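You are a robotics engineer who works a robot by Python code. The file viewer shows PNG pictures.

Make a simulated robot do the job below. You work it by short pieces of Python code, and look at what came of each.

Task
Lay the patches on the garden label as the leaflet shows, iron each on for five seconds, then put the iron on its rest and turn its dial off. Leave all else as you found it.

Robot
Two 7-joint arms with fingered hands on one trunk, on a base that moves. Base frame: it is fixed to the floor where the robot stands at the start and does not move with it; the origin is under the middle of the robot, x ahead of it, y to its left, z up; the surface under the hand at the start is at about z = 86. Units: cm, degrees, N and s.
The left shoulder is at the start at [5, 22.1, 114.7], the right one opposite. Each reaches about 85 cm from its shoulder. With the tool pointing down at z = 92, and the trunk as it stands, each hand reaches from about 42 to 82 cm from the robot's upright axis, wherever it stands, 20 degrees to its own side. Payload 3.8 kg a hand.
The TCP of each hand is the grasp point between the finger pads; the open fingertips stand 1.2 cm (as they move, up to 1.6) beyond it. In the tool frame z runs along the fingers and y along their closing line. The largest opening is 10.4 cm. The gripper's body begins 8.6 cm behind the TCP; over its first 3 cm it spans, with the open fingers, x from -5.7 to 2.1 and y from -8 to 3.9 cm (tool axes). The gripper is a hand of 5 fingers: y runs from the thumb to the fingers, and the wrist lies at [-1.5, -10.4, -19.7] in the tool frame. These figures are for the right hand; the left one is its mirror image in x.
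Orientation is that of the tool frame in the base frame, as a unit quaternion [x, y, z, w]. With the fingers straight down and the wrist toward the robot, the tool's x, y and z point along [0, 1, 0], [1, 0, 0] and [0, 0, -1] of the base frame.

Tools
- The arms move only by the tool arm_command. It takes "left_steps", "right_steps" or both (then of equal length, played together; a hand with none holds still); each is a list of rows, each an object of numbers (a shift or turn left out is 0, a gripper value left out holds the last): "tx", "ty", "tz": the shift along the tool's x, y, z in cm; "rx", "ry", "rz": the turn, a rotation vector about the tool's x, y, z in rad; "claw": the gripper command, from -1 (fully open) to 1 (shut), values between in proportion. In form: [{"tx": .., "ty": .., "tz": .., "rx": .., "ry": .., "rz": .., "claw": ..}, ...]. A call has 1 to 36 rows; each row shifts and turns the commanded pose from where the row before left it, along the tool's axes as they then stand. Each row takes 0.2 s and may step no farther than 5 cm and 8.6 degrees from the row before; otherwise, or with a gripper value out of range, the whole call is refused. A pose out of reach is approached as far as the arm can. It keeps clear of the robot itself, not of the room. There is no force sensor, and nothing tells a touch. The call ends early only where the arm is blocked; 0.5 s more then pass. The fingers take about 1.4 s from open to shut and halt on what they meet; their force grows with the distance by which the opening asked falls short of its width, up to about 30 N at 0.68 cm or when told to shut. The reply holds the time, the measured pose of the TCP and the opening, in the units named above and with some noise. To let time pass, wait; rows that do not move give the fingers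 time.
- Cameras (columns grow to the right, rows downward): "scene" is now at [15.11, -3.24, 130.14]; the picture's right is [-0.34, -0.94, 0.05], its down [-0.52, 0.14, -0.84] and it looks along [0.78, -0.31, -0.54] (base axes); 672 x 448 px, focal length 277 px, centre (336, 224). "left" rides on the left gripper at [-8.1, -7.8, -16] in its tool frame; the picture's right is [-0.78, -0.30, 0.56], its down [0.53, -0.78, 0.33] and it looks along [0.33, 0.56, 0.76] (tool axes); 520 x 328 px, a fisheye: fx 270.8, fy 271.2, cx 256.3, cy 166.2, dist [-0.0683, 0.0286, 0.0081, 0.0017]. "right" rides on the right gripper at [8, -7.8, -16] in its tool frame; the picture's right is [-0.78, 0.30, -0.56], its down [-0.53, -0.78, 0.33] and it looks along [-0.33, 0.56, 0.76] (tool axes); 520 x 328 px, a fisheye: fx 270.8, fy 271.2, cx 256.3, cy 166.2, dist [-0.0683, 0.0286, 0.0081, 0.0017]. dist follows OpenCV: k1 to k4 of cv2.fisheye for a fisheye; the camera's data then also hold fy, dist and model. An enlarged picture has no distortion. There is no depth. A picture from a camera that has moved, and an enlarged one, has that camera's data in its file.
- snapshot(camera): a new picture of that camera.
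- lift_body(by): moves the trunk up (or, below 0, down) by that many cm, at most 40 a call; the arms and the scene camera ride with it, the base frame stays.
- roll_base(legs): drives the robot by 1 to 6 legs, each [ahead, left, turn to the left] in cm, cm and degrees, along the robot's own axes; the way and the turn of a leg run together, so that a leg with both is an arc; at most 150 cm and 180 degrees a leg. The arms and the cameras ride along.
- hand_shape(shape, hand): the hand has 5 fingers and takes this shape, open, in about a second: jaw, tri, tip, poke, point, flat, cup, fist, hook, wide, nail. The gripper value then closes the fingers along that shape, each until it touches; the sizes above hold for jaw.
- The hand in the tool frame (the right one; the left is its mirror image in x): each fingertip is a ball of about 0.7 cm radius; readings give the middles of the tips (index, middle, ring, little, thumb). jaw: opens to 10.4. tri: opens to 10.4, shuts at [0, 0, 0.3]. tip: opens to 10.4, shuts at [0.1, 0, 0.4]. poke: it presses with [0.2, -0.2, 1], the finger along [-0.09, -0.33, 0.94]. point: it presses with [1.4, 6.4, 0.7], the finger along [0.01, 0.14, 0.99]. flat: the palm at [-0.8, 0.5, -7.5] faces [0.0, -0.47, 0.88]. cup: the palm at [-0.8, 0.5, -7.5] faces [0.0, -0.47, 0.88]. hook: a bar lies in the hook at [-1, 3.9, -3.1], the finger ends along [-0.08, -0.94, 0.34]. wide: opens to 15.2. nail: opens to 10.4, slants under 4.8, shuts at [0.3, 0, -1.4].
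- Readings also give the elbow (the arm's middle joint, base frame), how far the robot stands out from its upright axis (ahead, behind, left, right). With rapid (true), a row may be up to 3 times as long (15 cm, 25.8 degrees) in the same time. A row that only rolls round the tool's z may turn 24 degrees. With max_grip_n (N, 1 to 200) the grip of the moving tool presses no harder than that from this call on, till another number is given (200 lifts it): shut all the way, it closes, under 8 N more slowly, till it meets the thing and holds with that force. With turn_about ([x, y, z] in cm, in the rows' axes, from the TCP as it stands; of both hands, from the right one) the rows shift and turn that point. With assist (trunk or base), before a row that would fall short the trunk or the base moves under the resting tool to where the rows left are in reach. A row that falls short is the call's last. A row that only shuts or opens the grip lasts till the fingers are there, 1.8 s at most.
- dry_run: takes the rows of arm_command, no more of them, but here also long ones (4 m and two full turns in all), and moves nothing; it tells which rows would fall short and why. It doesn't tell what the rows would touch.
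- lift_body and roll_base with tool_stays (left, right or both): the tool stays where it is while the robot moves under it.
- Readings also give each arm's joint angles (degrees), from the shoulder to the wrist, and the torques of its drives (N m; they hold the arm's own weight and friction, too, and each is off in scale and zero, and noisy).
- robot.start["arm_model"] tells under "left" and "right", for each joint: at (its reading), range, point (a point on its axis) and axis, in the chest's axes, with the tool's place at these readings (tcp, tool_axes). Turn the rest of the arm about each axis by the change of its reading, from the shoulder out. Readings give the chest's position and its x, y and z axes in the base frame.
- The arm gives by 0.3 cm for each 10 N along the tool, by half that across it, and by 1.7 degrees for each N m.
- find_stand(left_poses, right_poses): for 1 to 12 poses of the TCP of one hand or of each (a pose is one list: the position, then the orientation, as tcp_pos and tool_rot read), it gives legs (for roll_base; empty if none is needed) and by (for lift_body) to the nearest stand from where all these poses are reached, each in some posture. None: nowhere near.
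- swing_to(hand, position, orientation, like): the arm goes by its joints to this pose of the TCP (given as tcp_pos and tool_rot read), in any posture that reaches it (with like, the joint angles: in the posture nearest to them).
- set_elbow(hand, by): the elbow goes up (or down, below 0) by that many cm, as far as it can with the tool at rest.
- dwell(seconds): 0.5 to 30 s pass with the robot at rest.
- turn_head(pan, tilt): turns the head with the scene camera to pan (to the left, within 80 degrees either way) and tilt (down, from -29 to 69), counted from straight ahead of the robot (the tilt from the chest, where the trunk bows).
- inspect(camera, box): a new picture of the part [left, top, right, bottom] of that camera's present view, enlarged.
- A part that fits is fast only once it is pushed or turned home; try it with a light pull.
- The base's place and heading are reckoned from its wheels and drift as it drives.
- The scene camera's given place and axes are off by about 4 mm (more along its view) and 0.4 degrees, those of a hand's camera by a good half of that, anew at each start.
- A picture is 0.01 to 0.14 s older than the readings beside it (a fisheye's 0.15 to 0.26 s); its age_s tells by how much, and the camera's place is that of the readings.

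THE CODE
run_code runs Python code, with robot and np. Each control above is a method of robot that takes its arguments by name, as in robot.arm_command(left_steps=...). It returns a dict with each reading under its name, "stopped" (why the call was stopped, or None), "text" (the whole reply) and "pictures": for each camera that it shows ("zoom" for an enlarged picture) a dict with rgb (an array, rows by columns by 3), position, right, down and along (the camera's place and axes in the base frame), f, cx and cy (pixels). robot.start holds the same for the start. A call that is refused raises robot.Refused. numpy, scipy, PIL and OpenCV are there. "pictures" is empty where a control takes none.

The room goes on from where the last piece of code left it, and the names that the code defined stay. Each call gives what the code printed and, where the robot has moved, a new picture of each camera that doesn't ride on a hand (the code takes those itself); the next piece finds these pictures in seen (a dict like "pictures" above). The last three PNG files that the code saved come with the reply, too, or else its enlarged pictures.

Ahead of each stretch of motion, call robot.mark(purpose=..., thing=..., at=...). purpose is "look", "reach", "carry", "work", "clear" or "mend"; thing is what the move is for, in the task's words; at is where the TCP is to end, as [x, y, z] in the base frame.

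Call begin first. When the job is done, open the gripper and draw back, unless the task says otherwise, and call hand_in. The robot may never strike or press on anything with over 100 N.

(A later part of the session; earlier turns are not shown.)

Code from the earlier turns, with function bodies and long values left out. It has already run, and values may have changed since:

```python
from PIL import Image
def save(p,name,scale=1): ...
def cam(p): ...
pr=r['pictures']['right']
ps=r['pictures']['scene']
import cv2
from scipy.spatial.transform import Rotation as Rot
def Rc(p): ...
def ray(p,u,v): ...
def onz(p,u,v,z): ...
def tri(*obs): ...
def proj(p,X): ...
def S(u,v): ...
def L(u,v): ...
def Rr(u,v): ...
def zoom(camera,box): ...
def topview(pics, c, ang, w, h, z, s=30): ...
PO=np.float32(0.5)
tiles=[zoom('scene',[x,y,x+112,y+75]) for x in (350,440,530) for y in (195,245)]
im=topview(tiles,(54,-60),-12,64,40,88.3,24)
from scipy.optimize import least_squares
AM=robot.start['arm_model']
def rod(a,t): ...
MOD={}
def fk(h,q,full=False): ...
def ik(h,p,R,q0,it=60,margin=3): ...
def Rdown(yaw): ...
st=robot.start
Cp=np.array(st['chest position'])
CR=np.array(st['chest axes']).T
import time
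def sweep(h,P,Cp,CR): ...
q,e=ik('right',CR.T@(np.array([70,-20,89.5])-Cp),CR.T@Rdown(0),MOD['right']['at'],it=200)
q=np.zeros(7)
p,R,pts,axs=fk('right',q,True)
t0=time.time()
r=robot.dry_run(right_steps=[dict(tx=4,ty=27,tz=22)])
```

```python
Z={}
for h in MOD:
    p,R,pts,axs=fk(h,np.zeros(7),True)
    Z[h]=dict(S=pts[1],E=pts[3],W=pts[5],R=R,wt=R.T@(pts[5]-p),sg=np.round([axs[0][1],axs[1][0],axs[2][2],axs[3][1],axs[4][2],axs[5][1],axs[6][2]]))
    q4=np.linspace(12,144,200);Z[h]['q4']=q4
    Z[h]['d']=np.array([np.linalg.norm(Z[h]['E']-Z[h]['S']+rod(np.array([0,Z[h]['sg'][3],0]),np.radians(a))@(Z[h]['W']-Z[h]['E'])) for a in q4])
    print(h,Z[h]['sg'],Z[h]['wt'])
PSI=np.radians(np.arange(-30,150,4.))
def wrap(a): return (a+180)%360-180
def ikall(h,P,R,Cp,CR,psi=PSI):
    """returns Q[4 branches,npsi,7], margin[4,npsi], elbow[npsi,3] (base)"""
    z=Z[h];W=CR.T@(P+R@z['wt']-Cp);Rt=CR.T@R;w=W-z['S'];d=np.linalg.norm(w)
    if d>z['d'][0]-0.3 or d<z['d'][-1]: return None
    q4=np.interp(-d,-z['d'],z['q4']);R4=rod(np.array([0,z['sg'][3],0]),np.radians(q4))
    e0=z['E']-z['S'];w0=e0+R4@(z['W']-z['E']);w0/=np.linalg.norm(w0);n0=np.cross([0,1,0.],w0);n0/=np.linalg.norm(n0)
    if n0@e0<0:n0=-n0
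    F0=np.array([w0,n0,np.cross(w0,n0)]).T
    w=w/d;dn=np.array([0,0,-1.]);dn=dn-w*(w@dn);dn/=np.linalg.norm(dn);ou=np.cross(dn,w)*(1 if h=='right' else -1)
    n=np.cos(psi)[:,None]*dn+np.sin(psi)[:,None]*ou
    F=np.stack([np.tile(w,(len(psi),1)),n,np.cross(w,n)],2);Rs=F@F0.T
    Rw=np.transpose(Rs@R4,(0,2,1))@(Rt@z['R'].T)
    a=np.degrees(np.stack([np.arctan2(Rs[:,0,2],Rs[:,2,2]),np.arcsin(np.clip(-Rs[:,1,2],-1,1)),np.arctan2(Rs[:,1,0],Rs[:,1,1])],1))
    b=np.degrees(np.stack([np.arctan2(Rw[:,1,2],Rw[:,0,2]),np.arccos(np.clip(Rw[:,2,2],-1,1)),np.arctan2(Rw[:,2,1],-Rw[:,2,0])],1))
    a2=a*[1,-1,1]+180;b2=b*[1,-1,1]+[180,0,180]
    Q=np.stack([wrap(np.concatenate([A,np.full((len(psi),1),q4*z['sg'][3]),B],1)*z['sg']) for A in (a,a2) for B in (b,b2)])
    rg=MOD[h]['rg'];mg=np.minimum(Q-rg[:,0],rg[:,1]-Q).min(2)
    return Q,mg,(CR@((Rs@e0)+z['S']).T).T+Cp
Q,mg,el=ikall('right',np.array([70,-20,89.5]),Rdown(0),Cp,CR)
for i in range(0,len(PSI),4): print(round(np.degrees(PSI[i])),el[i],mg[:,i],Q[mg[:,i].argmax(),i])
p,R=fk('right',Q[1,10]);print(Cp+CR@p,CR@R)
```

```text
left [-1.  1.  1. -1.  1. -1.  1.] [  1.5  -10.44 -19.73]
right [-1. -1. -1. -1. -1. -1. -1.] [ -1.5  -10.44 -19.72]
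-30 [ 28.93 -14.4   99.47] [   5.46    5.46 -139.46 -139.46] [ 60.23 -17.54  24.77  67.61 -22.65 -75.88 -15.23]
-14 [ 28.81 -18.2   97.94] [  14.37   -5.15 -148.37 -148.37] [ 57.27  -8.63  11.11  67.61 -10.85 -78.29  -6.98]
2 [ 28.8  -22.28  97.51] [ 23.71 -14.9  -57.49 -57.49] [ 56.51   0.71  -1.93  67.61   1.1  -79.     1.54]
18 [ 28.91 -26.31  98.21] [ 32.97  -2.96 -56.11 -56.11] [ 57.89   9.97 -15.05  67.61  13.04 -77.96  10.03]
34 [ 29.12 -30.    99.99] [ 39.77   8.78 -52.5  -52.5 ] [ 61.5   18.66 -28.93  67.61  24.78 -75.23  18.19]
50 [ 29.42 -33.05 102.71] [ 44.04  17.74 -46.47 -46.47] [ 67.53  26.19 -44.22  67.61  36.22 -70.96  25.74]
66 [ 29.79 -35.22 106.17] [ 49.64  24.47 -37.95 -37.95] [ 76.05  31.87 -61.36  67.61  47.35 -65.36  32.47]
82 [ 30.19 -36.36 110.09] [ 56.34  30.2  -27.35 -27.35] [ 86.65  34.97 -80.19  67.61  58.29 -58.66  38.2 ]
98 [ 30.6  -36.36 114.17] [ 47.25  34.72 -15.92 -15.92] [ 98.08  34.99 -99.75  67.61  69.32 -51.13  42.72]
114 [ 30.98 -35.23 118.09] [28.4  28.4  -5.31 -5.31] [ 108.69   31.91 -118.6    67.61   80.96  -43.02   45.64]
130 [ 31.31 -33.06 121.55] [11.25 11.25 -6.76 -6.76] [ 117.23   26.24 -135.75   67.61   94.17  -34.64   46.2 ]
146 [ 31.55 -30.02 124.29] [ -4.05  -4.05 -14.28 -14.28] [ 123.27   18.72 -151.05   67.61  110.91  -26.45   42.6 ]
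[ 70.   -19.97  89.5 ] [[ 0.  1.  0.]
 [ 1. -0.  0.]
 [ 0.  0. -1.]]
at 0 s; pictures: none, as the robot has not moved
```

```python
def best(h,P,R,Cp,CR,lo=10,hi=110):
    ps_=np.radians(np.arange(lo,hi+1,10.))
    o=ikall(h,P,R,Cp,CR,ps_)
    if o is None: return -99,None,None
    Q,mg,el=o;m=mg[:2];b,i=np.unravel_index(m.argmax(),m.shape);return m[b,i],Q[b,i],np.degrees(ps_[i])
def ranges(h,P,Cp,CR,th=6):
    ok=[y for y in range(-180,181,10) if best(h,P,Rdown(y),Cp,CR)[0]>th]
    if not ok: return '-'
    s='';a=ok[0];pv=a
    for y in ok[1:]:
        if y-pv>10: s+=f'[{a},{pv}]';a=y
        pv=y
    return s+f'[{a},{pv}]'
t0=time.time()
for dz in (0,):
  for x in (45,50,55,60,65,70,75):
    print(dz,x,' '.join(f' y={y}:'+ranges('right',np.array([x,y,89.5]),Cp+[0,0,dz],CR) for y in (15,0,-15,-30,-45)))
print(time.time()-t0)
for yaw in range(-120,181,20):
    print(yaw,best('right',np.array([55,-15,89.5]),Rdown(yaw),Cp,CR))
r=robot.inspect(camera='right',box=[0,170,170,328]); save(r['pictures']['zoom'],'z1.png',1.5)
r=robot.inspect(camera='scene',box=[400,300,672,448]); save(r['pictures']['zoom'],'z2.png',1.5)
```

```text
0 45  y=15:[-40,150]  y=0:[-180,-160][-70,180]  y=-15:[-180,-150][-90,180]  y=-30:[-180,180]  y=-45:[-160,160]
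0 50  y=15:[-40,130]  y=0:[-180,-180][-70,180]  y=-15:[-180,-170][-90,180]  y=-30:[-120,170]  y=-45:[-140,130]
0 55  y=15:[-30,110]  y=0:[-80,140]  y=-15:[-100,160]  y=-30:[-120,140]  y=-45:[-140,90]
0 60  y=15:[-10,80]  y=0:[-80,110]  y=-15:[-100,120]  y=-30:[-120,100]  y=-45:[-120,60]
0 65  y=15:[10,50]  y=0:[-60,80]  y=-15:[-90,90]  y=-30:[-100,70]  y=-45:[-100,40]
0 70  y=15:-  y=0:[-30,50]  y=-15:[-60,60]  y=-30:[-70,40]  y=-45:[-70,10]
0 75  y=15:-  y=0:-  y=-15:[-30,30]  y=-30:[-40,10]  y=-45:-
0.5852136611938477
-120 (np.float64(2.4061743796108317), array([ 102.57,   12.8 , -108.91,   59.7 ,  -86.87,  112.59,  -16.2 ]), np.float64(110.0))
-100 (np.float64(6.510668216075942), array([ 104.38,   17.32, -109.17,   72.3 ,   84.24, -108.49,  151.91]), np.float64(110.0))
-80 (np.float64(12.279701957755833), array([ 106.22,   22.6 , -109.89,   84.21, -104.42,  102.72,  -40.36]), np.float64(110.0))
-60 (np.float64(20.167052321727994), array([ 108.19,   28.58, -111.24,   94.72,   67.51,  -94.83,  126.64]), np.float64(110.0))
-40 (np.float64(30.645757842689036), array([ 110.46,   35.08, -113.4 ,  103.1 ,   60.77,  -84.35,  112.5 ]), np.float64(110.0))
-20 (np.float64(35.42400131279294), array([ 102.14,   44.47, -103.64,  108.58,   51.48,  -77.39,   91.9 ]), np.float64(100.0))
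0 (np.float64(33.53573070543587), array([ 64.58,  47.04, -60.14, 110.46,  40.04, -79.6 ,  55.39]), np.float64(70.0))
20 (np.float64(35.49772880079786), array([ 53.25,  45.23, -44.8 , 108.5 ,  47.25, -74.18,  26.6 ]), np.float64(59.99999999999999))
40 (np.float64(41.032297554710794), array([ 54.45,  46.24, -43.74, 102.97,  63.14, -69.3 ,   0.89]), np.float64(59.99999999999999))
60 (np.float64(49.46770065476295), array([ 67.35,  49.68, -58.29,  94.53,  85.61, -64.19, -24.32]), np.float64(70.0))
80 (np.float64(49.02826408643068), array([ 81.45,  47.9 , -75.22,  83.99, 106.75, -65.97, -51.29]), np.float64(80.0))
100 (np.float64(43.593547392958314), array([ 100.52,   40.79, -103.41,   72.06,  -47.48,   69.19,  100.11]), np.float64(100.0))
120 (np.float64(33.49766746842229), array([ 104.62,   30.7 , -113.5 ,   59.45,  -37.18,   81.26,   77.93]), np.float64(110.0))
140 (np.float64(19.212558601517017), array([ 101.7 ,   21.94, -111.55,   46.98,  138.99,  -95.79, -119.29]), np.float64(110.0))
160 (np.float64(7.498752554259113), array([  99.5 ,   13.51, -110.29,   36.29,  -48.5 ,  107.5 ,   42.5 ]), np.float64(110.0))
180 (np.float64(0.5260572006219064), array([  98.51,    7.76, -109.58,   31.5 ,  121.48, -114.47, -155.83]), np.float64(110.0))
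at 0 s; pictures: z1.png, z2.png
```

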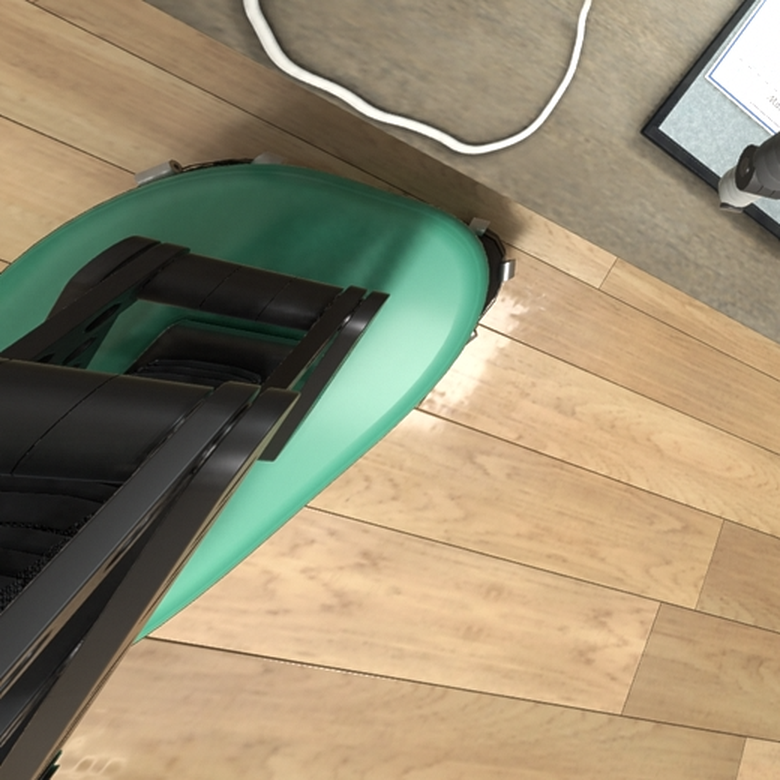

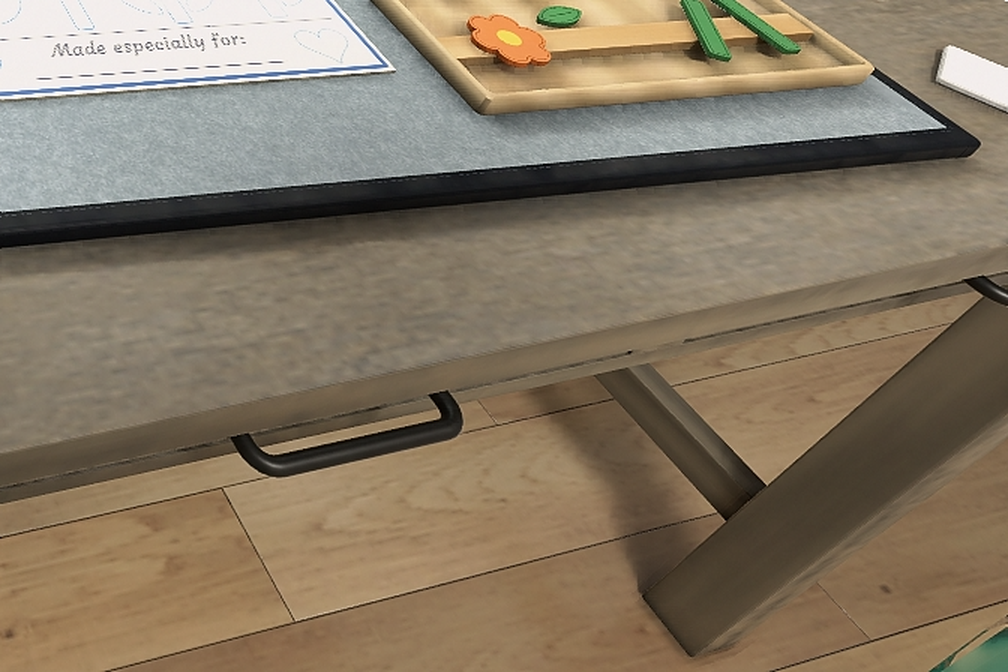

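```python
pa=zoom('right',[0,170,170,328]); pb=zoom('scene',[400,300,672,448])
A0=np.radians(-12);U=np.array([np.cos(A0),np.sin(A0),0]);V=np.array([-np.sin(A0),np.cos(A0),0])
def uv(X): return np.array([X@U,X@V,X[2]])
print('leg',uv(onz(pb,695/1.5,655/1.5,0)),uv(onz(pb,640/1.5,597/1.5,0)))
for q in [(0,452),(500,352),(1005,252)]: print('edge',uv(onz(pb,q[0]/1.5,q[1]/1.5,86.5)))
for z in (78,80,82): print('handle',z,uv(onz(pb,275/1.5,472/1.5,z)),uv(onz(pb,455/1.5,432/1.5,z)),uv(onz(pb,242/1.5,437/1.5,z)))
for z in (30,40,50,60,70): print('low joint',z,onz(pa,388/1.5,293/1.5,z),onz(pa,140/1.5,238/1.5,z))
for z in (60,70,80,90): print('upper joint',z,onz(pa,297/1.5,392/1.5,z),onz(pa,0,358/1.5,z))
for q in [(250,160),(400,190),(480,230),(500,270),(420,410),(150,175)]: print('base',onz(pa,q[0]/1.5,q[1]/1.5,12))
pc=zoom('left',[400,220,520,328]);save(pc,'z1.png')
print(robot.find_stand(right_poses=[[68,-84,89.5]+list(Rot.from_matrix(Rdown(-100)).as_quat())])['text'])
```

```text
leg [  46.89 -114.06    0.  ] [  52.58 -112.7     0.  ]
edge [ 35.92 -15.02  86.5 ]
edge [ 37.53 -39.8   86.5 ]
edge [ 39.53 -71.32  86.5 ]
handle 78 [ 37.4  -31.29  78.  ] [ 38.13 -41.84  78.  ] [ 39.18 -30.54  78.  ]
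handle 80 [ 36.55 -30.09  80.  ] [ 37.26 -40.24  80.  ] [ 38.27 -29.37  80.  ]
handle 82 [ 35.71 -28.89  82.  ] [ 36.39 -38.63  82.  ] [ 37.36 -28.2   82.  ]
low joint 30 [ 11.47 -11.75  30.  ] [11.27 17.6  30.  ]
low joint 40 [ 13.91 -12.2   40.  ] [13.73 14.13 40.  ]
low joint 50 [ 16.35 -12.65  50.  ] [16.19 10.66 50.  ]
low joint 60 [ 18.79 -13.1   60.  ] [18.65  7.2  60.  ]
low joint 70 [ 21.23 -13.55  70.  ] [21.11  3.73 70.  ]
upper joint 60 [ 10.56 -11.71  60.  ] [10.15  7.51 60.  ]
upper joint 70 [ 14.22 -12.37  70.  ] [13.87  4.   70.  ]
upper joint 80 [ 17.88 -13.02  80.  ] [17.6   0.49 80.  ]
upper joint 90 [ 21.55 -13.68  90.  ] [21.32 -3.03 90.  ]
base [19.94 21.35 12.  ]
base [22.29 -1.12 12.  ]
base [ 19.9  -18.51  12.  ]
base [ 14.48 -26.54  12.  ]
base [ -7.11 -27.35  12.  ]
base [14.41 29.68 12.  ]
legs: [[7.5, -37.5, 0.0], [0.0, 0.0, 15.0]]
by: -10.0
at 0 s; pictures: scene, z1.png
```

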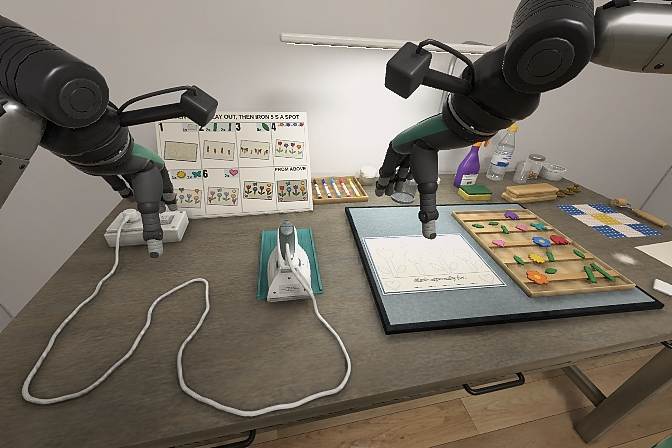

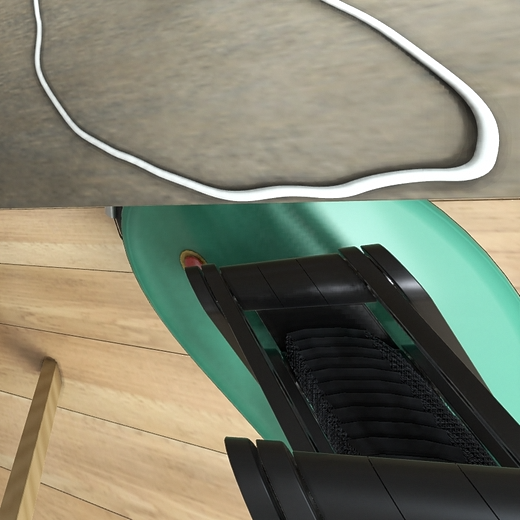

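```python
for z in (0,12,25,40,60): print(z,onz(ps,655,446,z),onz(ps,670,436,z))
pd_=zoom('scene',[590,390,672,448]);save(pd_,'z1.png')
print('stool',onz(pc,48,362,0))
pe=zoom('right',[0,230,200,328]);save(pe,'z2.png',1.5)
for q in [(0,327),(60,327),(130,327),(200,327),(30,300)]: print(q,onz(pr,*q,0))
```

```text
0 [  12.24 -147.34    0.  ] [  12.17 -158.1     0.  ]
12 [  12.5  -134.05   12.  ] [  12.44 -143.82   12.  ]
25 [  12.79 -119.66   25.  ] [  12.74 -128.35   25.  ]
40 [  13.12 -103.05   40.  ] [  13.07 -110.5    40.  ]
60 [ 13.56 -80.9   60.  ] [ 13.53 -86.7   60.  ]
stool [-17.82  69.3    0.  ]
(0, 327) [-16.52  11.98   0.  ]
(60, 327) [ -1.61 -12.51   0.  ]
(130, 327) [ 14.11 -41.81   0.  ]
(200, 327) [ 27.64 -74.25   0.  ]
(30, 300) [2.33 4.45 0.  ]
at 0 s; pictures: z1.png, z2.png
```

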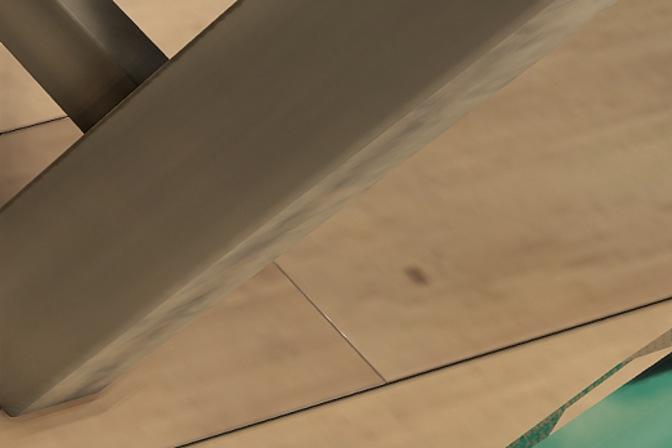

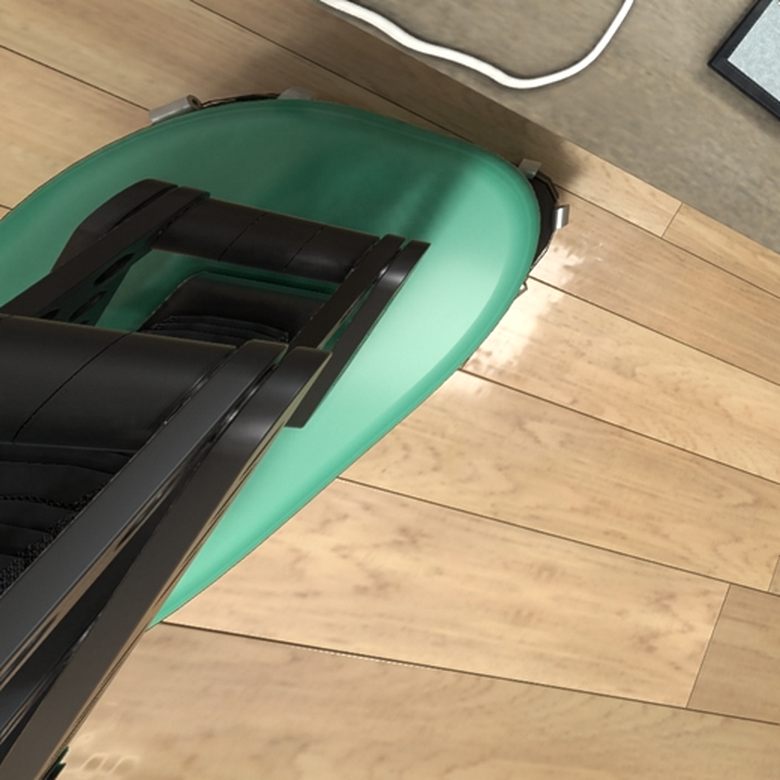

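```python
def show(r,keys=None):
    for k in (keys or ['stopped','clock','right_tcp_pos','right_tool_rot','right_finger_gap','right_joint angles','right_elbow','chest position','robot x, y, heading']): print(k,r.get(k))
robot.mark(purpose='reach',thing='the patches and the garden label',at=[45,-66,111])
r=robot.roll_base(legs=[[11,-33,-12]]);print(r['text'])
r=robot.turn_head(pan=-12,tilt=36);print(r['text']);last=r
```

```text
clock: 2.6
left_tcp_pos: [61.85, -37.66, 107.23]
left_tool_rot: [0.777, 0.629, 0.0, -0.002]
left_finger_gap: 10.36
left_shape: jaw
left_fingertips: [[-0.64, 5.87, 0.25], [1.12, 5.89, 0.4], [2.78, 5.97, 0.0], [4.24, 5.76, -1.85], [-0.06, -5.9, 0.21]]
left_joint angles: [69.8, 15.6, -34.6, 105.0, 29.0, -115.2, 41.3]
left_joint torques: [16.61, -0.76, 5.0, 2.26, -0.54, 0.6, -0.02]
left_elbow: [44.12, -12.31, 103.24]
right_tcp_pos: [44.35, -66.42, 111.3]
right_tool_rot: [0.778, 0.629, 0.0, -0.001]
right_finger_gap: 10.38
right_shape: jaw
right_fingertips: [[0.64, 5.8, 0.32], [-1.12, 5.93, 0.42], [-2.84, 5.79, 0.0], [-4.28, 5.7, -1.87], [0.02, -5.95, 0.28]]
right_joint angles: [6.6, 116.6, 27.0, 128.8, 97.8, -66.1, 51.8]
right_joint torques: [9.6, 9.45, 7.06, -5.54, -0.28, 0.29, 0.01]
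right_elbow: [5.21, -81.49, 128.82]
trunk travel left (down, up): [-22.5, 23.1]
robot x, y, heading: [7.44, -33.56, -12.1]
stands out: [61.7, 38.1, 36.4, 55.6]
chest position: [8.59, -34.02, 115.15]
chest axes: [[0.968, -0.2072, -0.1414], [0.2094, 0.9778, 0.0011], [0.1381, -0.0306, 0.99]]
head pan, tilt: [-20.2, 24.8]
clock: 3.8
left_tcp_pos: [61.86, -37.46, 107.27]
left_tool_rot: [0.777, 0.629, 0.0, -0.001]
left_finger_gap: 10.36
left_shape: jaw
left_fingertips: [[-0.64, 5.87, 0.25], [1.12, 5.89, 0.4], [2.78, 5.97, 0.0], [4.24, 5.76, -1.85], [-0.06, -5.9, 0.21]]
left_joint angles: [69.8, 15.6, -34.6, 104.9, 29.0, -115.2, 41.3]
left_joint torques: [16.24, -0.61, 4.93, 2.8, -0.51, 0.65, -0.01]
left_elbow: [44.12, -12.31, 103.24]
right_tcp_pos: [44.38, -66.21, 111.44]
right_tool_rot: [0.778, 0.629, -0.001, 0.0]
right_finger_gap: 10.38
right_shape: jaw
right_fingertips: [[0.64, 5.8, 0.32], [-1.12, 5.93, 0.42], [-2.84, 5.79, 0.0], [-4.28, 5.7, -1.87], [0.02, -5.95, 0.28]]
right_joint angles: [6.6, 116.6, 27.0, 128.8, 97.8, -66.1, 51.8]
right_joint torques: [9.36, 10.06, 6.95, -5.77, -0.32, 0.29, 0.05]
right_elbow: [5.21, -81.49, 128.82]
trunk travel left (down, up): [-22.5, 23.1]
robot x, y, heading: [7.44, -33.52, -12.1]
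stands out: [61.7, 38.1, 36.4, 55.5]
chest position: [8.44, -33.79, 115.21]
chest axes: [[0.9681, -0.2071, -0.141], [0.2092, 0.9779, 0.0001], [0.1379, -0.0296, 0.99]]
head pan, tilt: [-12.0, 36.0]
at 4 s; pictures: scene
```

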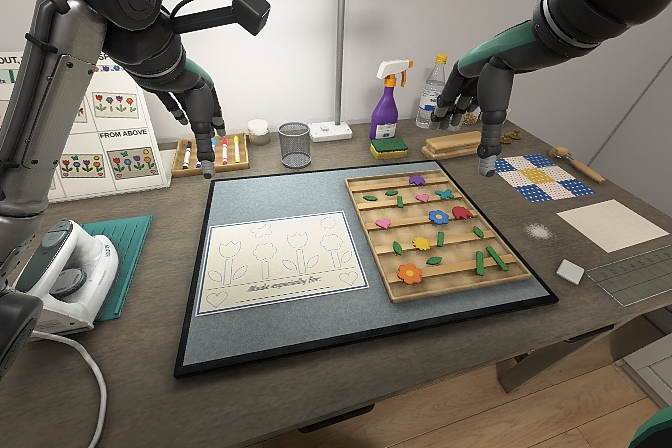

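```python
ps1=robot.snapshot(camera='scene')['pictures']['scene'];print(cam(ps1))
for i in range(3): print(cam(robot.snapshot(camera='scene')['pictures']['scene']))
pl1=robot.snapshot(camera='left')['pictures']['left'];save(pl1,'l.png',2);print(cam(pl1))
pr1=robot.snapshot(camera='right')['pictures']['right'];save(pr1,'r.png',2);print(cam(pr1))
tiles1=[zoom('scene',[x,y,x+112,y+75]) for x in (185,275,365,440) for y in (165,210,255)]
im=topview(tiles1,(53,-59),-12,66,42,88.3,24); Image.fromarray(im).save('t.png')
```

```text
{'position': array([ 21.44, -38.45, 128.39]), 'right': array([-0.41, -0.91,  0.03]), 'down': array([-0.64,  0.26, -0.72]), 'along': array([ 0.65, -0.31, -0.69]), 'f': 276.6, 'cx': 336.0, 'cy': 224.0, 'age_s': 0.025}
{'position': array([ 21.44, -38.45, 128.39]), 'right': array([-0.41, -0.91,  0.03]), 'down': array([-0.64,  0.26, -0.72]), 'along': array([ 0.65, -0.31, -0.69]), 'f': 276.6, 'cx': 336.0, 'cy': 224.0, 'age_s': 0.025}
{'position': array([ 21.44, -38.45, 128.39]), 'right': array([-0.41, -0.91,  0.03]), 'down': array([-0.64,  0.26, -0.72]), 'along': array([ 0.65, -0.31, -0.69]), 'f': 276.6, 'cx': 336.0, 'cy': 224.0, 'age_s': 0.025}
{'position': array([ 21.44, -38.45, 128.39]), 'right': array([-0.41, -0.91,  0.03]), 'down': array([-0.64,  0.26, -0.72]), 'along': array([ 0.65, -0.31, -0.69]), 'f': 276.6, 'cx': 336.0, 'cy': 224.0, 'age_s': 0.025}
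{'position': array([ 52.54, -43.84, 123.4 ]), 'right': array([-0.45, -0.7 , -0.56]), 'down': array([-0.65,  0.69, -0.33]), 'along': array([ 0.61,  0.21, -0.76]), 'f': 270.8, 'cx': 256.3, 'cy': 166.2, 'fy': 271.2, 'dist': array([-0.07,  0.03,  0.01,  0.  ]), 'model': 'fisheye', 'age_s': 0.225}
{'position': array([ 38.45, -56.76, 127.37]), 'right': array([ 0.13, -0.82,  0.56]), 'down': array([-0.87, -0.36, -0.33]), 'along': array([ 0.47, -0.44, -0.76]), 'f': 270.8, 'cx': 256.3, 'cy': 166.2, 'fy': 271.2, 'dist': array([-0.07,  0.03,  0.01,  0.  ]), 'model': 'fisheye', 'age_s': 0.19}
at 4 s; pictures: l.png, r.png, t.png
```

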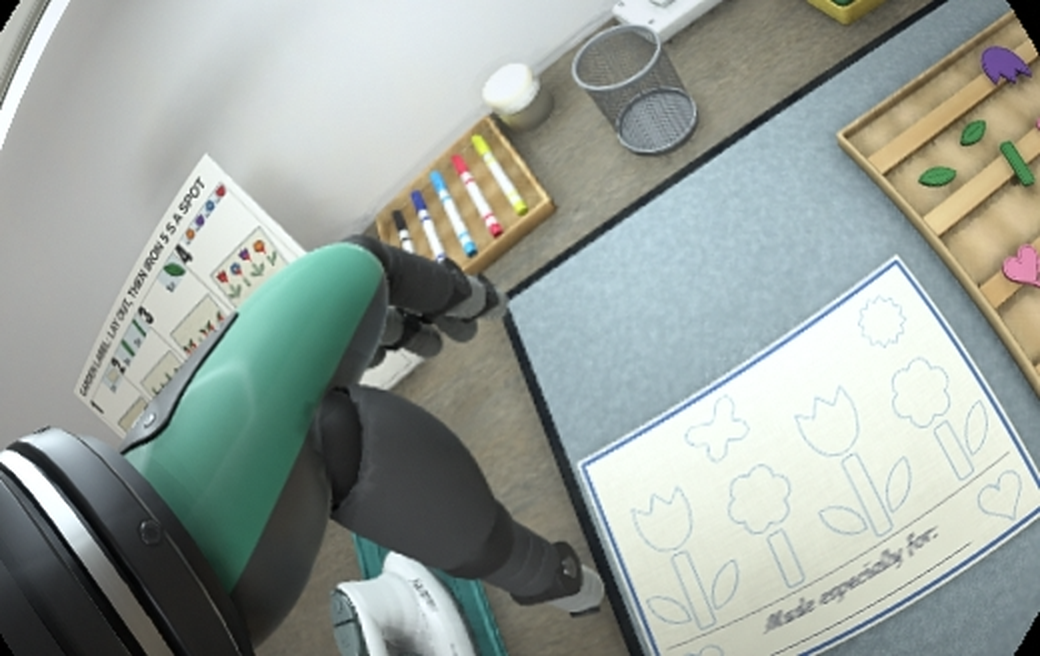

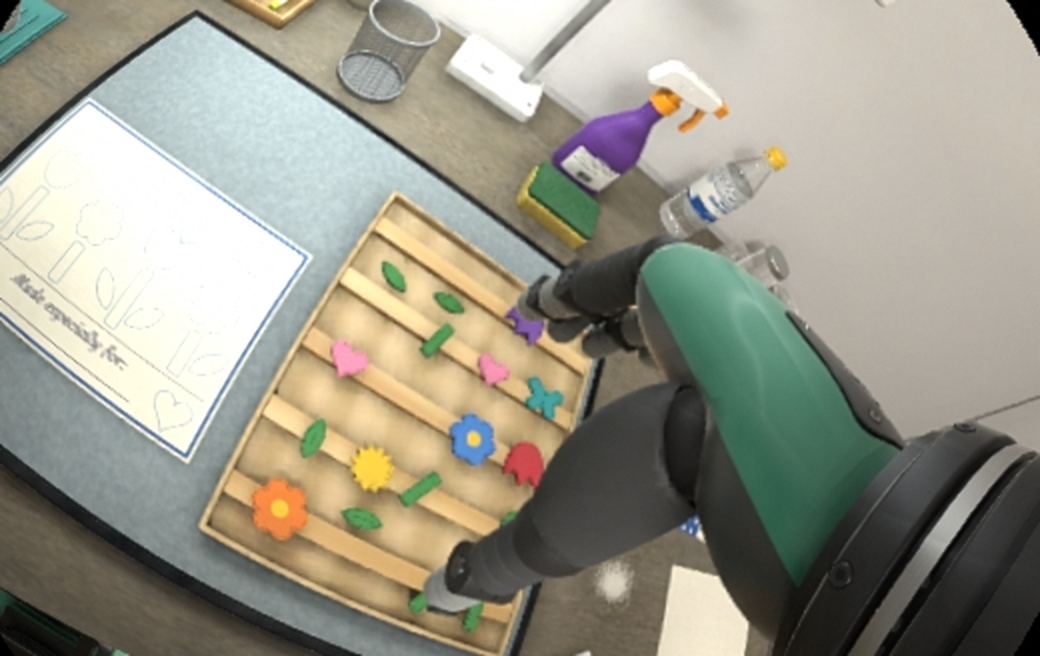

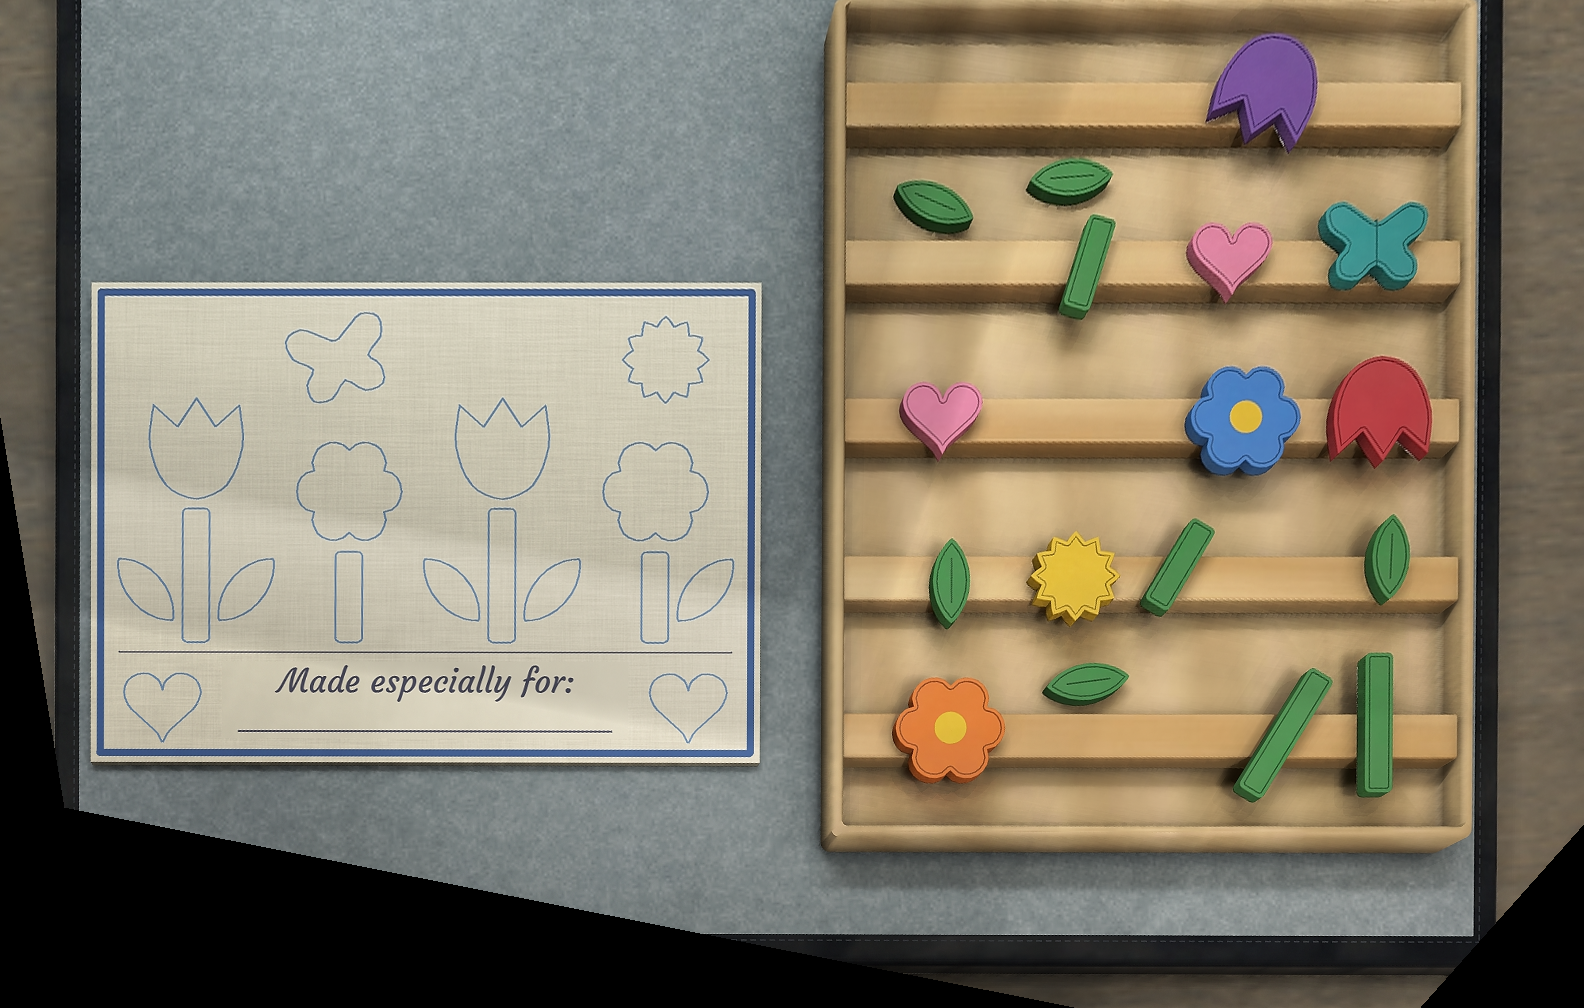

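```python
for i in range(3): print(robot.snapshot(camera='right')['pictures']['right']['position'])
def box_for(pfull,X,r,h=0):
    pts=np.array([X+[dx,dy,dz] for dx in (-r,r) for dy in (-r,r) for dz in (0,h)]);q=proj(pfull,pts)
    H,W=pfull['rgb'].shape[:2]
    return [max(0,q[:,0].min()),max(0,q[:,1].min()),min(W,q[:,0].max()),min(H,q[:,1].max())]
def B(u,v,z): return u*U+v*V+np.array([0,0,z])
def tilesfor(camera,pfull,centres,r=5):
    out=[]
    for X in centres:
        b=box_for(pfull,X,r)
        if b[2]-b[0]>15 and b[3]-b[1]>15:
            try: out.append(zoom(camera,b))
            except Exception as e: print(e)
    return out
labc=[B(u,v,88.3) for u in (58,68) for v in (-22,-31,-41)]
trc=[B(u,v,89.5) for u in (56,66,76) for v in (-53,-62,-70)]
tl1=tilesfor('left',pl1,labc+trc);tr1=tilesfor('right',pr1,labc+trc)
Image.fromarray(topview(tl1,(53,-59),-12,66,42,88.3,24)).save('l.png')
Image.fromarray(topview(tr1,(53,-59),-12,66,42,88.3,24)).save('r.png')
```

```text
[ 38.45 -56.76 127.37]
[ 38.45 -56.76 127.37]
[ 38.45 -56.76 127.37]
at 4 s; pictures: l.png, r.png
```

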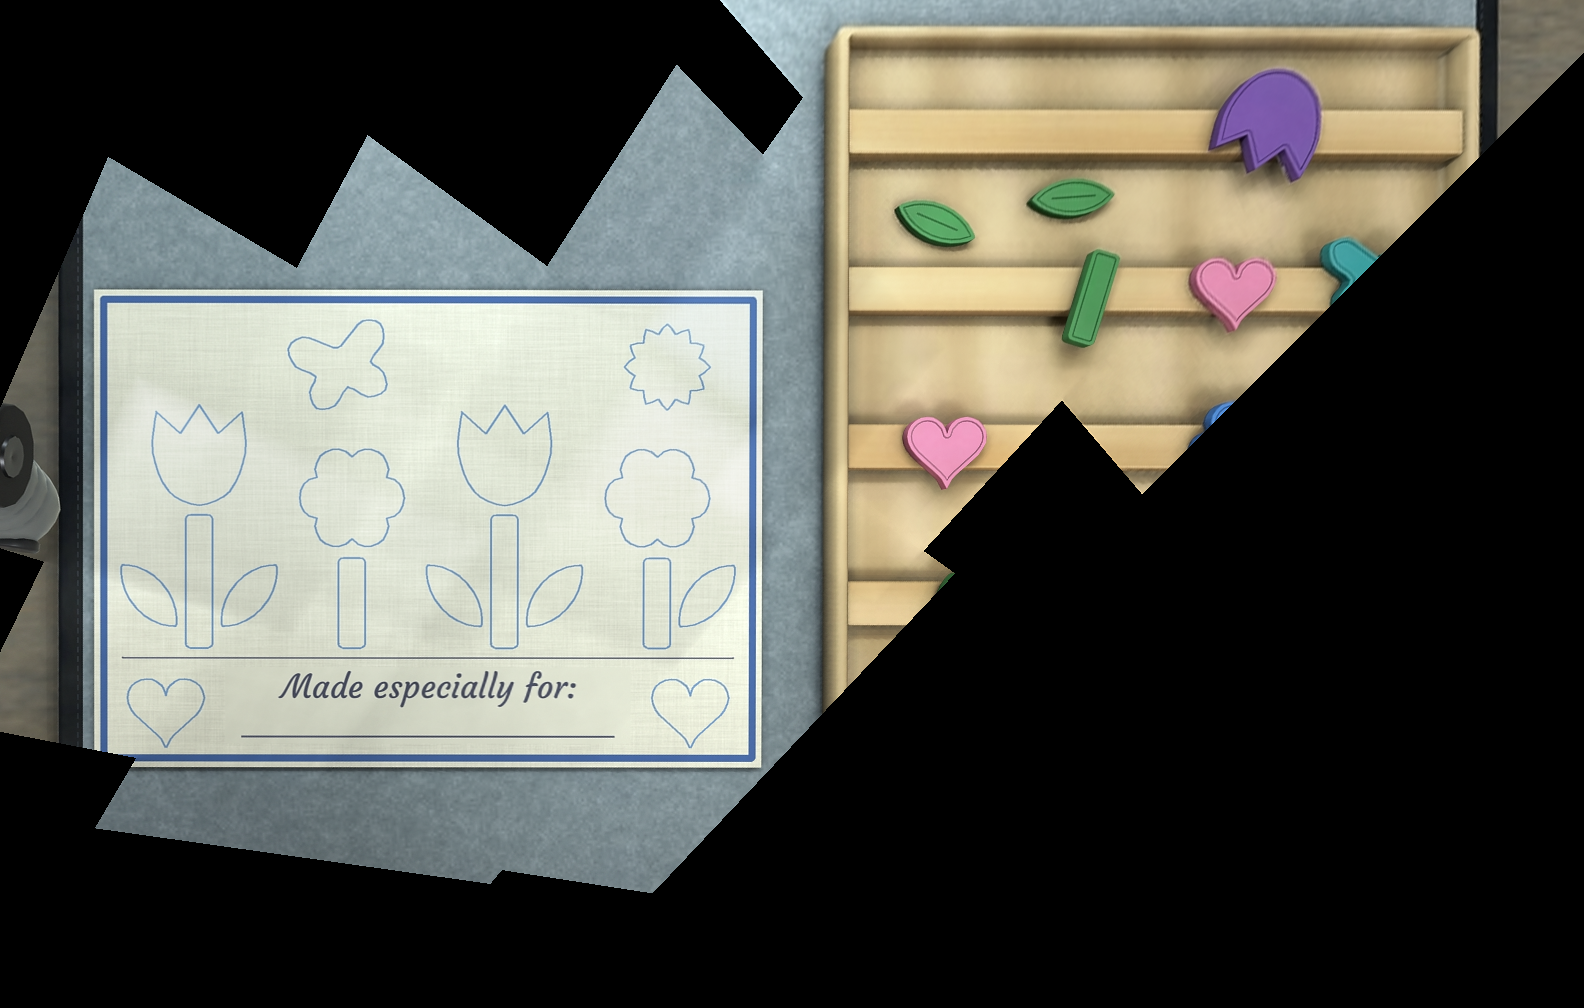

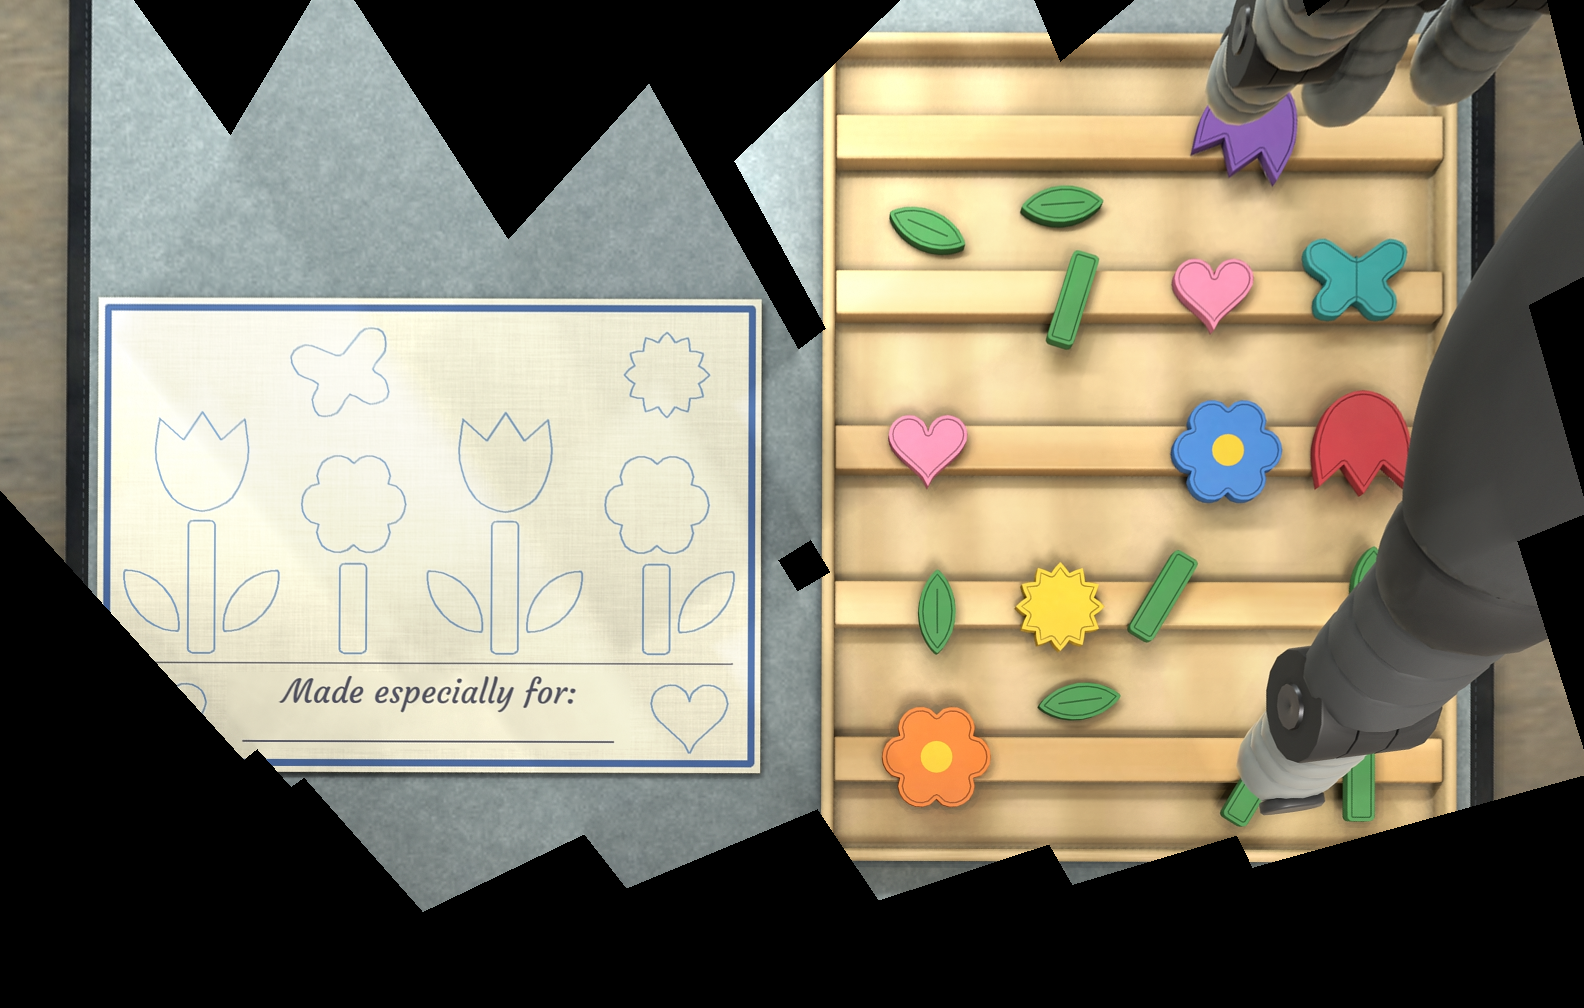

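```python
DEL={c:np.zeros(6) for c in ('scene','left','right')}   # mount corrections in camera axes (cm, deg)
def fix(p,c,d=None,st=None):
    d=DEL[c] if d is None else d
    R=Rc(p);pos=np.array(p['position'],float)+R@d[:3];R=R@Rot.from_rotvec(np.radians(d[3:])).as_matrix()
    if st is not None:
        Rz=Rot.from_rotvec([0,0,np.radians(st[2])]).as_matrix();pos=Rz@pos+[st[0],st[1],0];R=Rz@R
    q=dict(p);q.update(position=pos,right=R[:,0],down=R[:,1],along=R[:,2]);return q
def tv(pics,X,half,s=40): return topview(pics,X[:2],-12,2*half,2*half,X[2],s)
def hp(im):
    g=im[...,0].astype(np.float32);b=cv2.GaussianBlur(g,(0,0),8)+5
    return cv2.GaussianBlur(g/b-1,(0,0),1.5)
def match(pics,X,T,half=3.2,s=40,f=hp):
    im=tv(pics,X,half,s);I=f(im);m=cv2.matchTemplate(I,T,cv2.TM_CCOEFF_NORMED)
    j,i=np.unravel_index(m.argmax(),m.shape)
    if not(0<j<m.shape[0]-1 and 0<i<m.shape[1]-1): return None,0
    di=0.5*(m[j,i-1]-m[j,i+1])/(m[j,i-1]-2*m[j,i]+m[j,i+1]);dj=0.5*(m[j-1,i]-m[j+1,i])/(m[j-1,i]-2*m[j,i]+m[j+1,i])
    c=(m.shape[0]-1)/2
    if (im[j:j+T.shape[0],i:i+T.shape[1]].sum(2)==0).mean()>0.01: return None,0
    return X-U*(j+dj-c)/s-V*(i+di-c)/s,m[j,i]
C0=np.array([53,-59,0.])
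def px2X(px,py,z): return C0+U*(504-py)/24-V*(px-792)/24+[0,0,z]
LMpx=dict(tul1=(196,445),tul2=(502,445),but=(338,358),sun=(665,360),fl1=(349,492),fl2=(655,492),lf1=(150,590),lf2=(246,590),st2=(349,600),lf3=(452,590),lf4=(552,590),lf5=(700,590),h1=(162,705),h2=(688,705),tx1=(320,690),tx2=(530,690),c1=(150,340),)
LM={k:px2X(*v,88.3) for k,v in LMpx.items()}
TPL={k:hp(tv(tiles1,X,2.2)) for k,X in LM.items()}
OBS=[]   # view id, cam, stance, nominal pose, landmark, direction in camera
def addview(vid,c,stn,pics,keys=None,th=0.6,guess=None):
    n=0;fp=[fix(p,c) for p in pics] if guess is not None else pics
    for k in (keys or LM):
        X,sc=match(fp,(guess or LM)[k],TPL[k])
        if X is None or sc<th: continue
        d=Rc(fp[0]).T@(X-fp[0]['position']);OBS.append((vid,c,stn,k,d/np.linalg.norm(d)));n+=1
    VIEWS[vid]=(c,stn,cam(pics[0]));print(vid,n)
VIEWS={}
addview('S1','scene',1,tiles1);addview('S0','scene',0,tiles);addview('L1','left',1,tl1);addview('R1','right',1,tr1)
def disc(pics,X):
    im=tv(pics,X,2.5).astype(int);hsv=cv2.cvtColor(im.astype(np.uint8),cv2.COLOR_RGB2HSV)
    m=((hsv[...,0]>20)&(hsv[...,0]<32)&(hsv[...,1]>150)).astype(np.uint8);m=cv2.morphologyEx(m,cv2.MORPH_OPEN,np.ones((7,7)))
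    n,lab,stt,ce=cv2.connectedComponentsWithStats(m);k=1+stt[1:,4].argmax()
    return X-U*(ce[k][1]+.5-100)/40-V*(ce[k][0]+.5-100)/40,stt[k,4]/1600
FREE={'dO':px2X(935,757,89.8),'dB':px2X(1218,457,89.8)}
for k,X in FREE.items():
    for vid,pics in (('S1',tiles1),('S0',tiles),('R1',tr1)):
        Y,a=disc(pics,X);print(k,vid,uv(Y),a);d=Rc(pics[0]).T@(Y-pics[0]['position']);OBS.append((vid,VIEWS[vid][0],VIEWS[vid][1],k,d/np.linalg.norm(d)))
LC=np.mean(list(LM.values()),0)
def bundle(verbose=True):
    global DEL,LMF,ST0,ZL,VD,LMS
    vids=list(VIEWS);lk=list(LM);fk_=list(FREE);cams=['scene','left','right']
    def unpack(x):
        D={c:x[6*i:6*i+6] for i,c in enumerate(cams)};st=x[18:21];zl=x[21];o=22
        P={k:np.r_[LM[k][:2]+x[o+2*i:o+2*i+2],zl] for i,k in enumerate(lk)};o+=2*len(lk)
        P.update({k:FREE[k]+x[o+3*i:o+3*i+3] for i,k in enumerate(fk_)});o+=3*len(fk_)
        vd={v:x[o+6*i:o+6*i+6] for i,v in enumerate(vids)}
        return D,st,zl,P,vd
    def res(x):
        D,st,zl,P,vd=unpack(x);r=[];pose={}
        for v in vids:
            c,stn,p=VIEWS[v];q=fix(p,c,D[c]+vd[v],st if stn==0 else None);pose[v]=(q['position'],np.array([q['right'],q['down'],q['along']]))
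        for v,c,stn,k,d in OBS:
            e=pose[v][1]@(P[k]-pose[v][0]);n=np.linalg.norm(e);r.append((e-d*n)/0.02)
        r=np.concatenate(r)
        pri=[D['scene']/[.3,.3,.5,.3,.3,.3],D['left']/[.18,.18,.25,.18,.18,.18],D['right']/[.18,.18,.25,.18,.18,.18],st/[1,1,.5]]+[vd[v]/[.05,.05,.05,.06,.06,.06] for v in vids]
        return np.concatenate([r]+pri)
    x0=np.zeros(22+2*len(lk)+3*len(fk_)+6*len(vids));x0[21]=88.2
    s=least_squares(res,x0,loss='soft_l1',f_scale=2,max_nfev=15)
    D,ST0,ZL,LMF,VD=unpack(s.x);DEL={c:D[c].copy() for c in D}
    cov=np.linalg.pinv(s.jac.T@s.jac);sd=np.sqrt(np.diag(cov))
    if verbose:
        for c in D: print(c,D[c])
        print('st0',ST0,'label z %.2f +- %.2f'%(ZL,sd[21]),'xy sd',sd[22:24],'rms',np.sqrt(np.mean(s.fun[:3*len(OBS)]**2))*0.02)
        for k in fk_: print(k,uv(LMF[k]))
        print('scale',np.linalg.norm(LMF['sun']-LMF['h1'])/np.linalg.norm(LM['sun']-LM['h1']),'shift',uv(np.mean([LMF[k] for k in lk],0)-LC))
        for v in vids: print(v,VD[v])
bundle()
```

```text
S1 17
S0 17
L1 16
R1 15
dO S1 [ 53.82 -52.54  89.8 ] 1.214375
dO S0 [ 53.81 -52.39  89.8 ] 1.18
dO R1 [ 53.42 -52.51  89.8 ] 1.21625
dB S1 [ 66.29 -64.4   89.8 ] 1.08875
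dB S0 [ 66.36 -64.3   89.8 ] 0.995625
dB R1 [ 65.71 -64.2   89.8 ] 1.124375
scene [ 0.14  0.13  0.03 -0.2  -0.09  0.04]
left [-0.03  0.07  0.1  -0.02  0.09  0.08]
right [ 0.07 -0.03 -0.08  0.16  0.03  0.06]
st0 [ 0.18 -0.35 -0.12] label z 88.21 +- 0.40 xy sd [0.25 0.19] rms 0.003026198958137795
dO [ 53.57 -52.53  89.66]
dB [ 65.97 -64.3   89.65]
scale 0.9959868006425205 shift [-0.31 -0.02 -0.09]
S1 [ 0.   -0.01 -0.01  0.01 -0.    0.  ]
S0 [-0.    0.01  0.01 -0.01  0.    0.  ]
L1 [-0.    0.01  0.   -0.    0.01  0.01]
R1 [ 0.01 -0.   -0.    0.02  0.    0.01]
at 4 s; pictures: none, as the robot has not moved
```

```python
pi1=zoom('scene',[0,205,160,345]);save(pi1,'z1.png',2);print(cam(pi1),pi1['rgb'].shape)
pi2=zoom('scene',[20,235,132,310]);save(pi2,'z2.png',2);print(cam(pi2))
pi3=zoom('left',[160,260,260,328]);save(pi3,'z3.png',1.5)
```

```text
{'position': array([ 21.44, -38.45, 128.39]), 'right': array([-0.41, -0.91,  0.03]), 'down': array([-0.64,  0.26, -0.72]), 'along': array([ 0.65, -0.31, -0.69]), 'f': 885.0, 'cx': 1075.2, 'cy': 60.8, 'age_s': 0.025} (448, 672, 3)
{'position': array([ 21.44, -38.45, 128.39]), 'right': array([-0.41, -0.91,  0.03]), 'down': array([-0.64,  0.26, -0.72]), 'along': array([ 0.65, -0.31, -0.69]), 'f': 1652.1, 'cx': 1889.1, 'cy': -65.7, 'age_s': 0.025}
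at 4 s; pictures: z1.png, z2.png, z3.png
```

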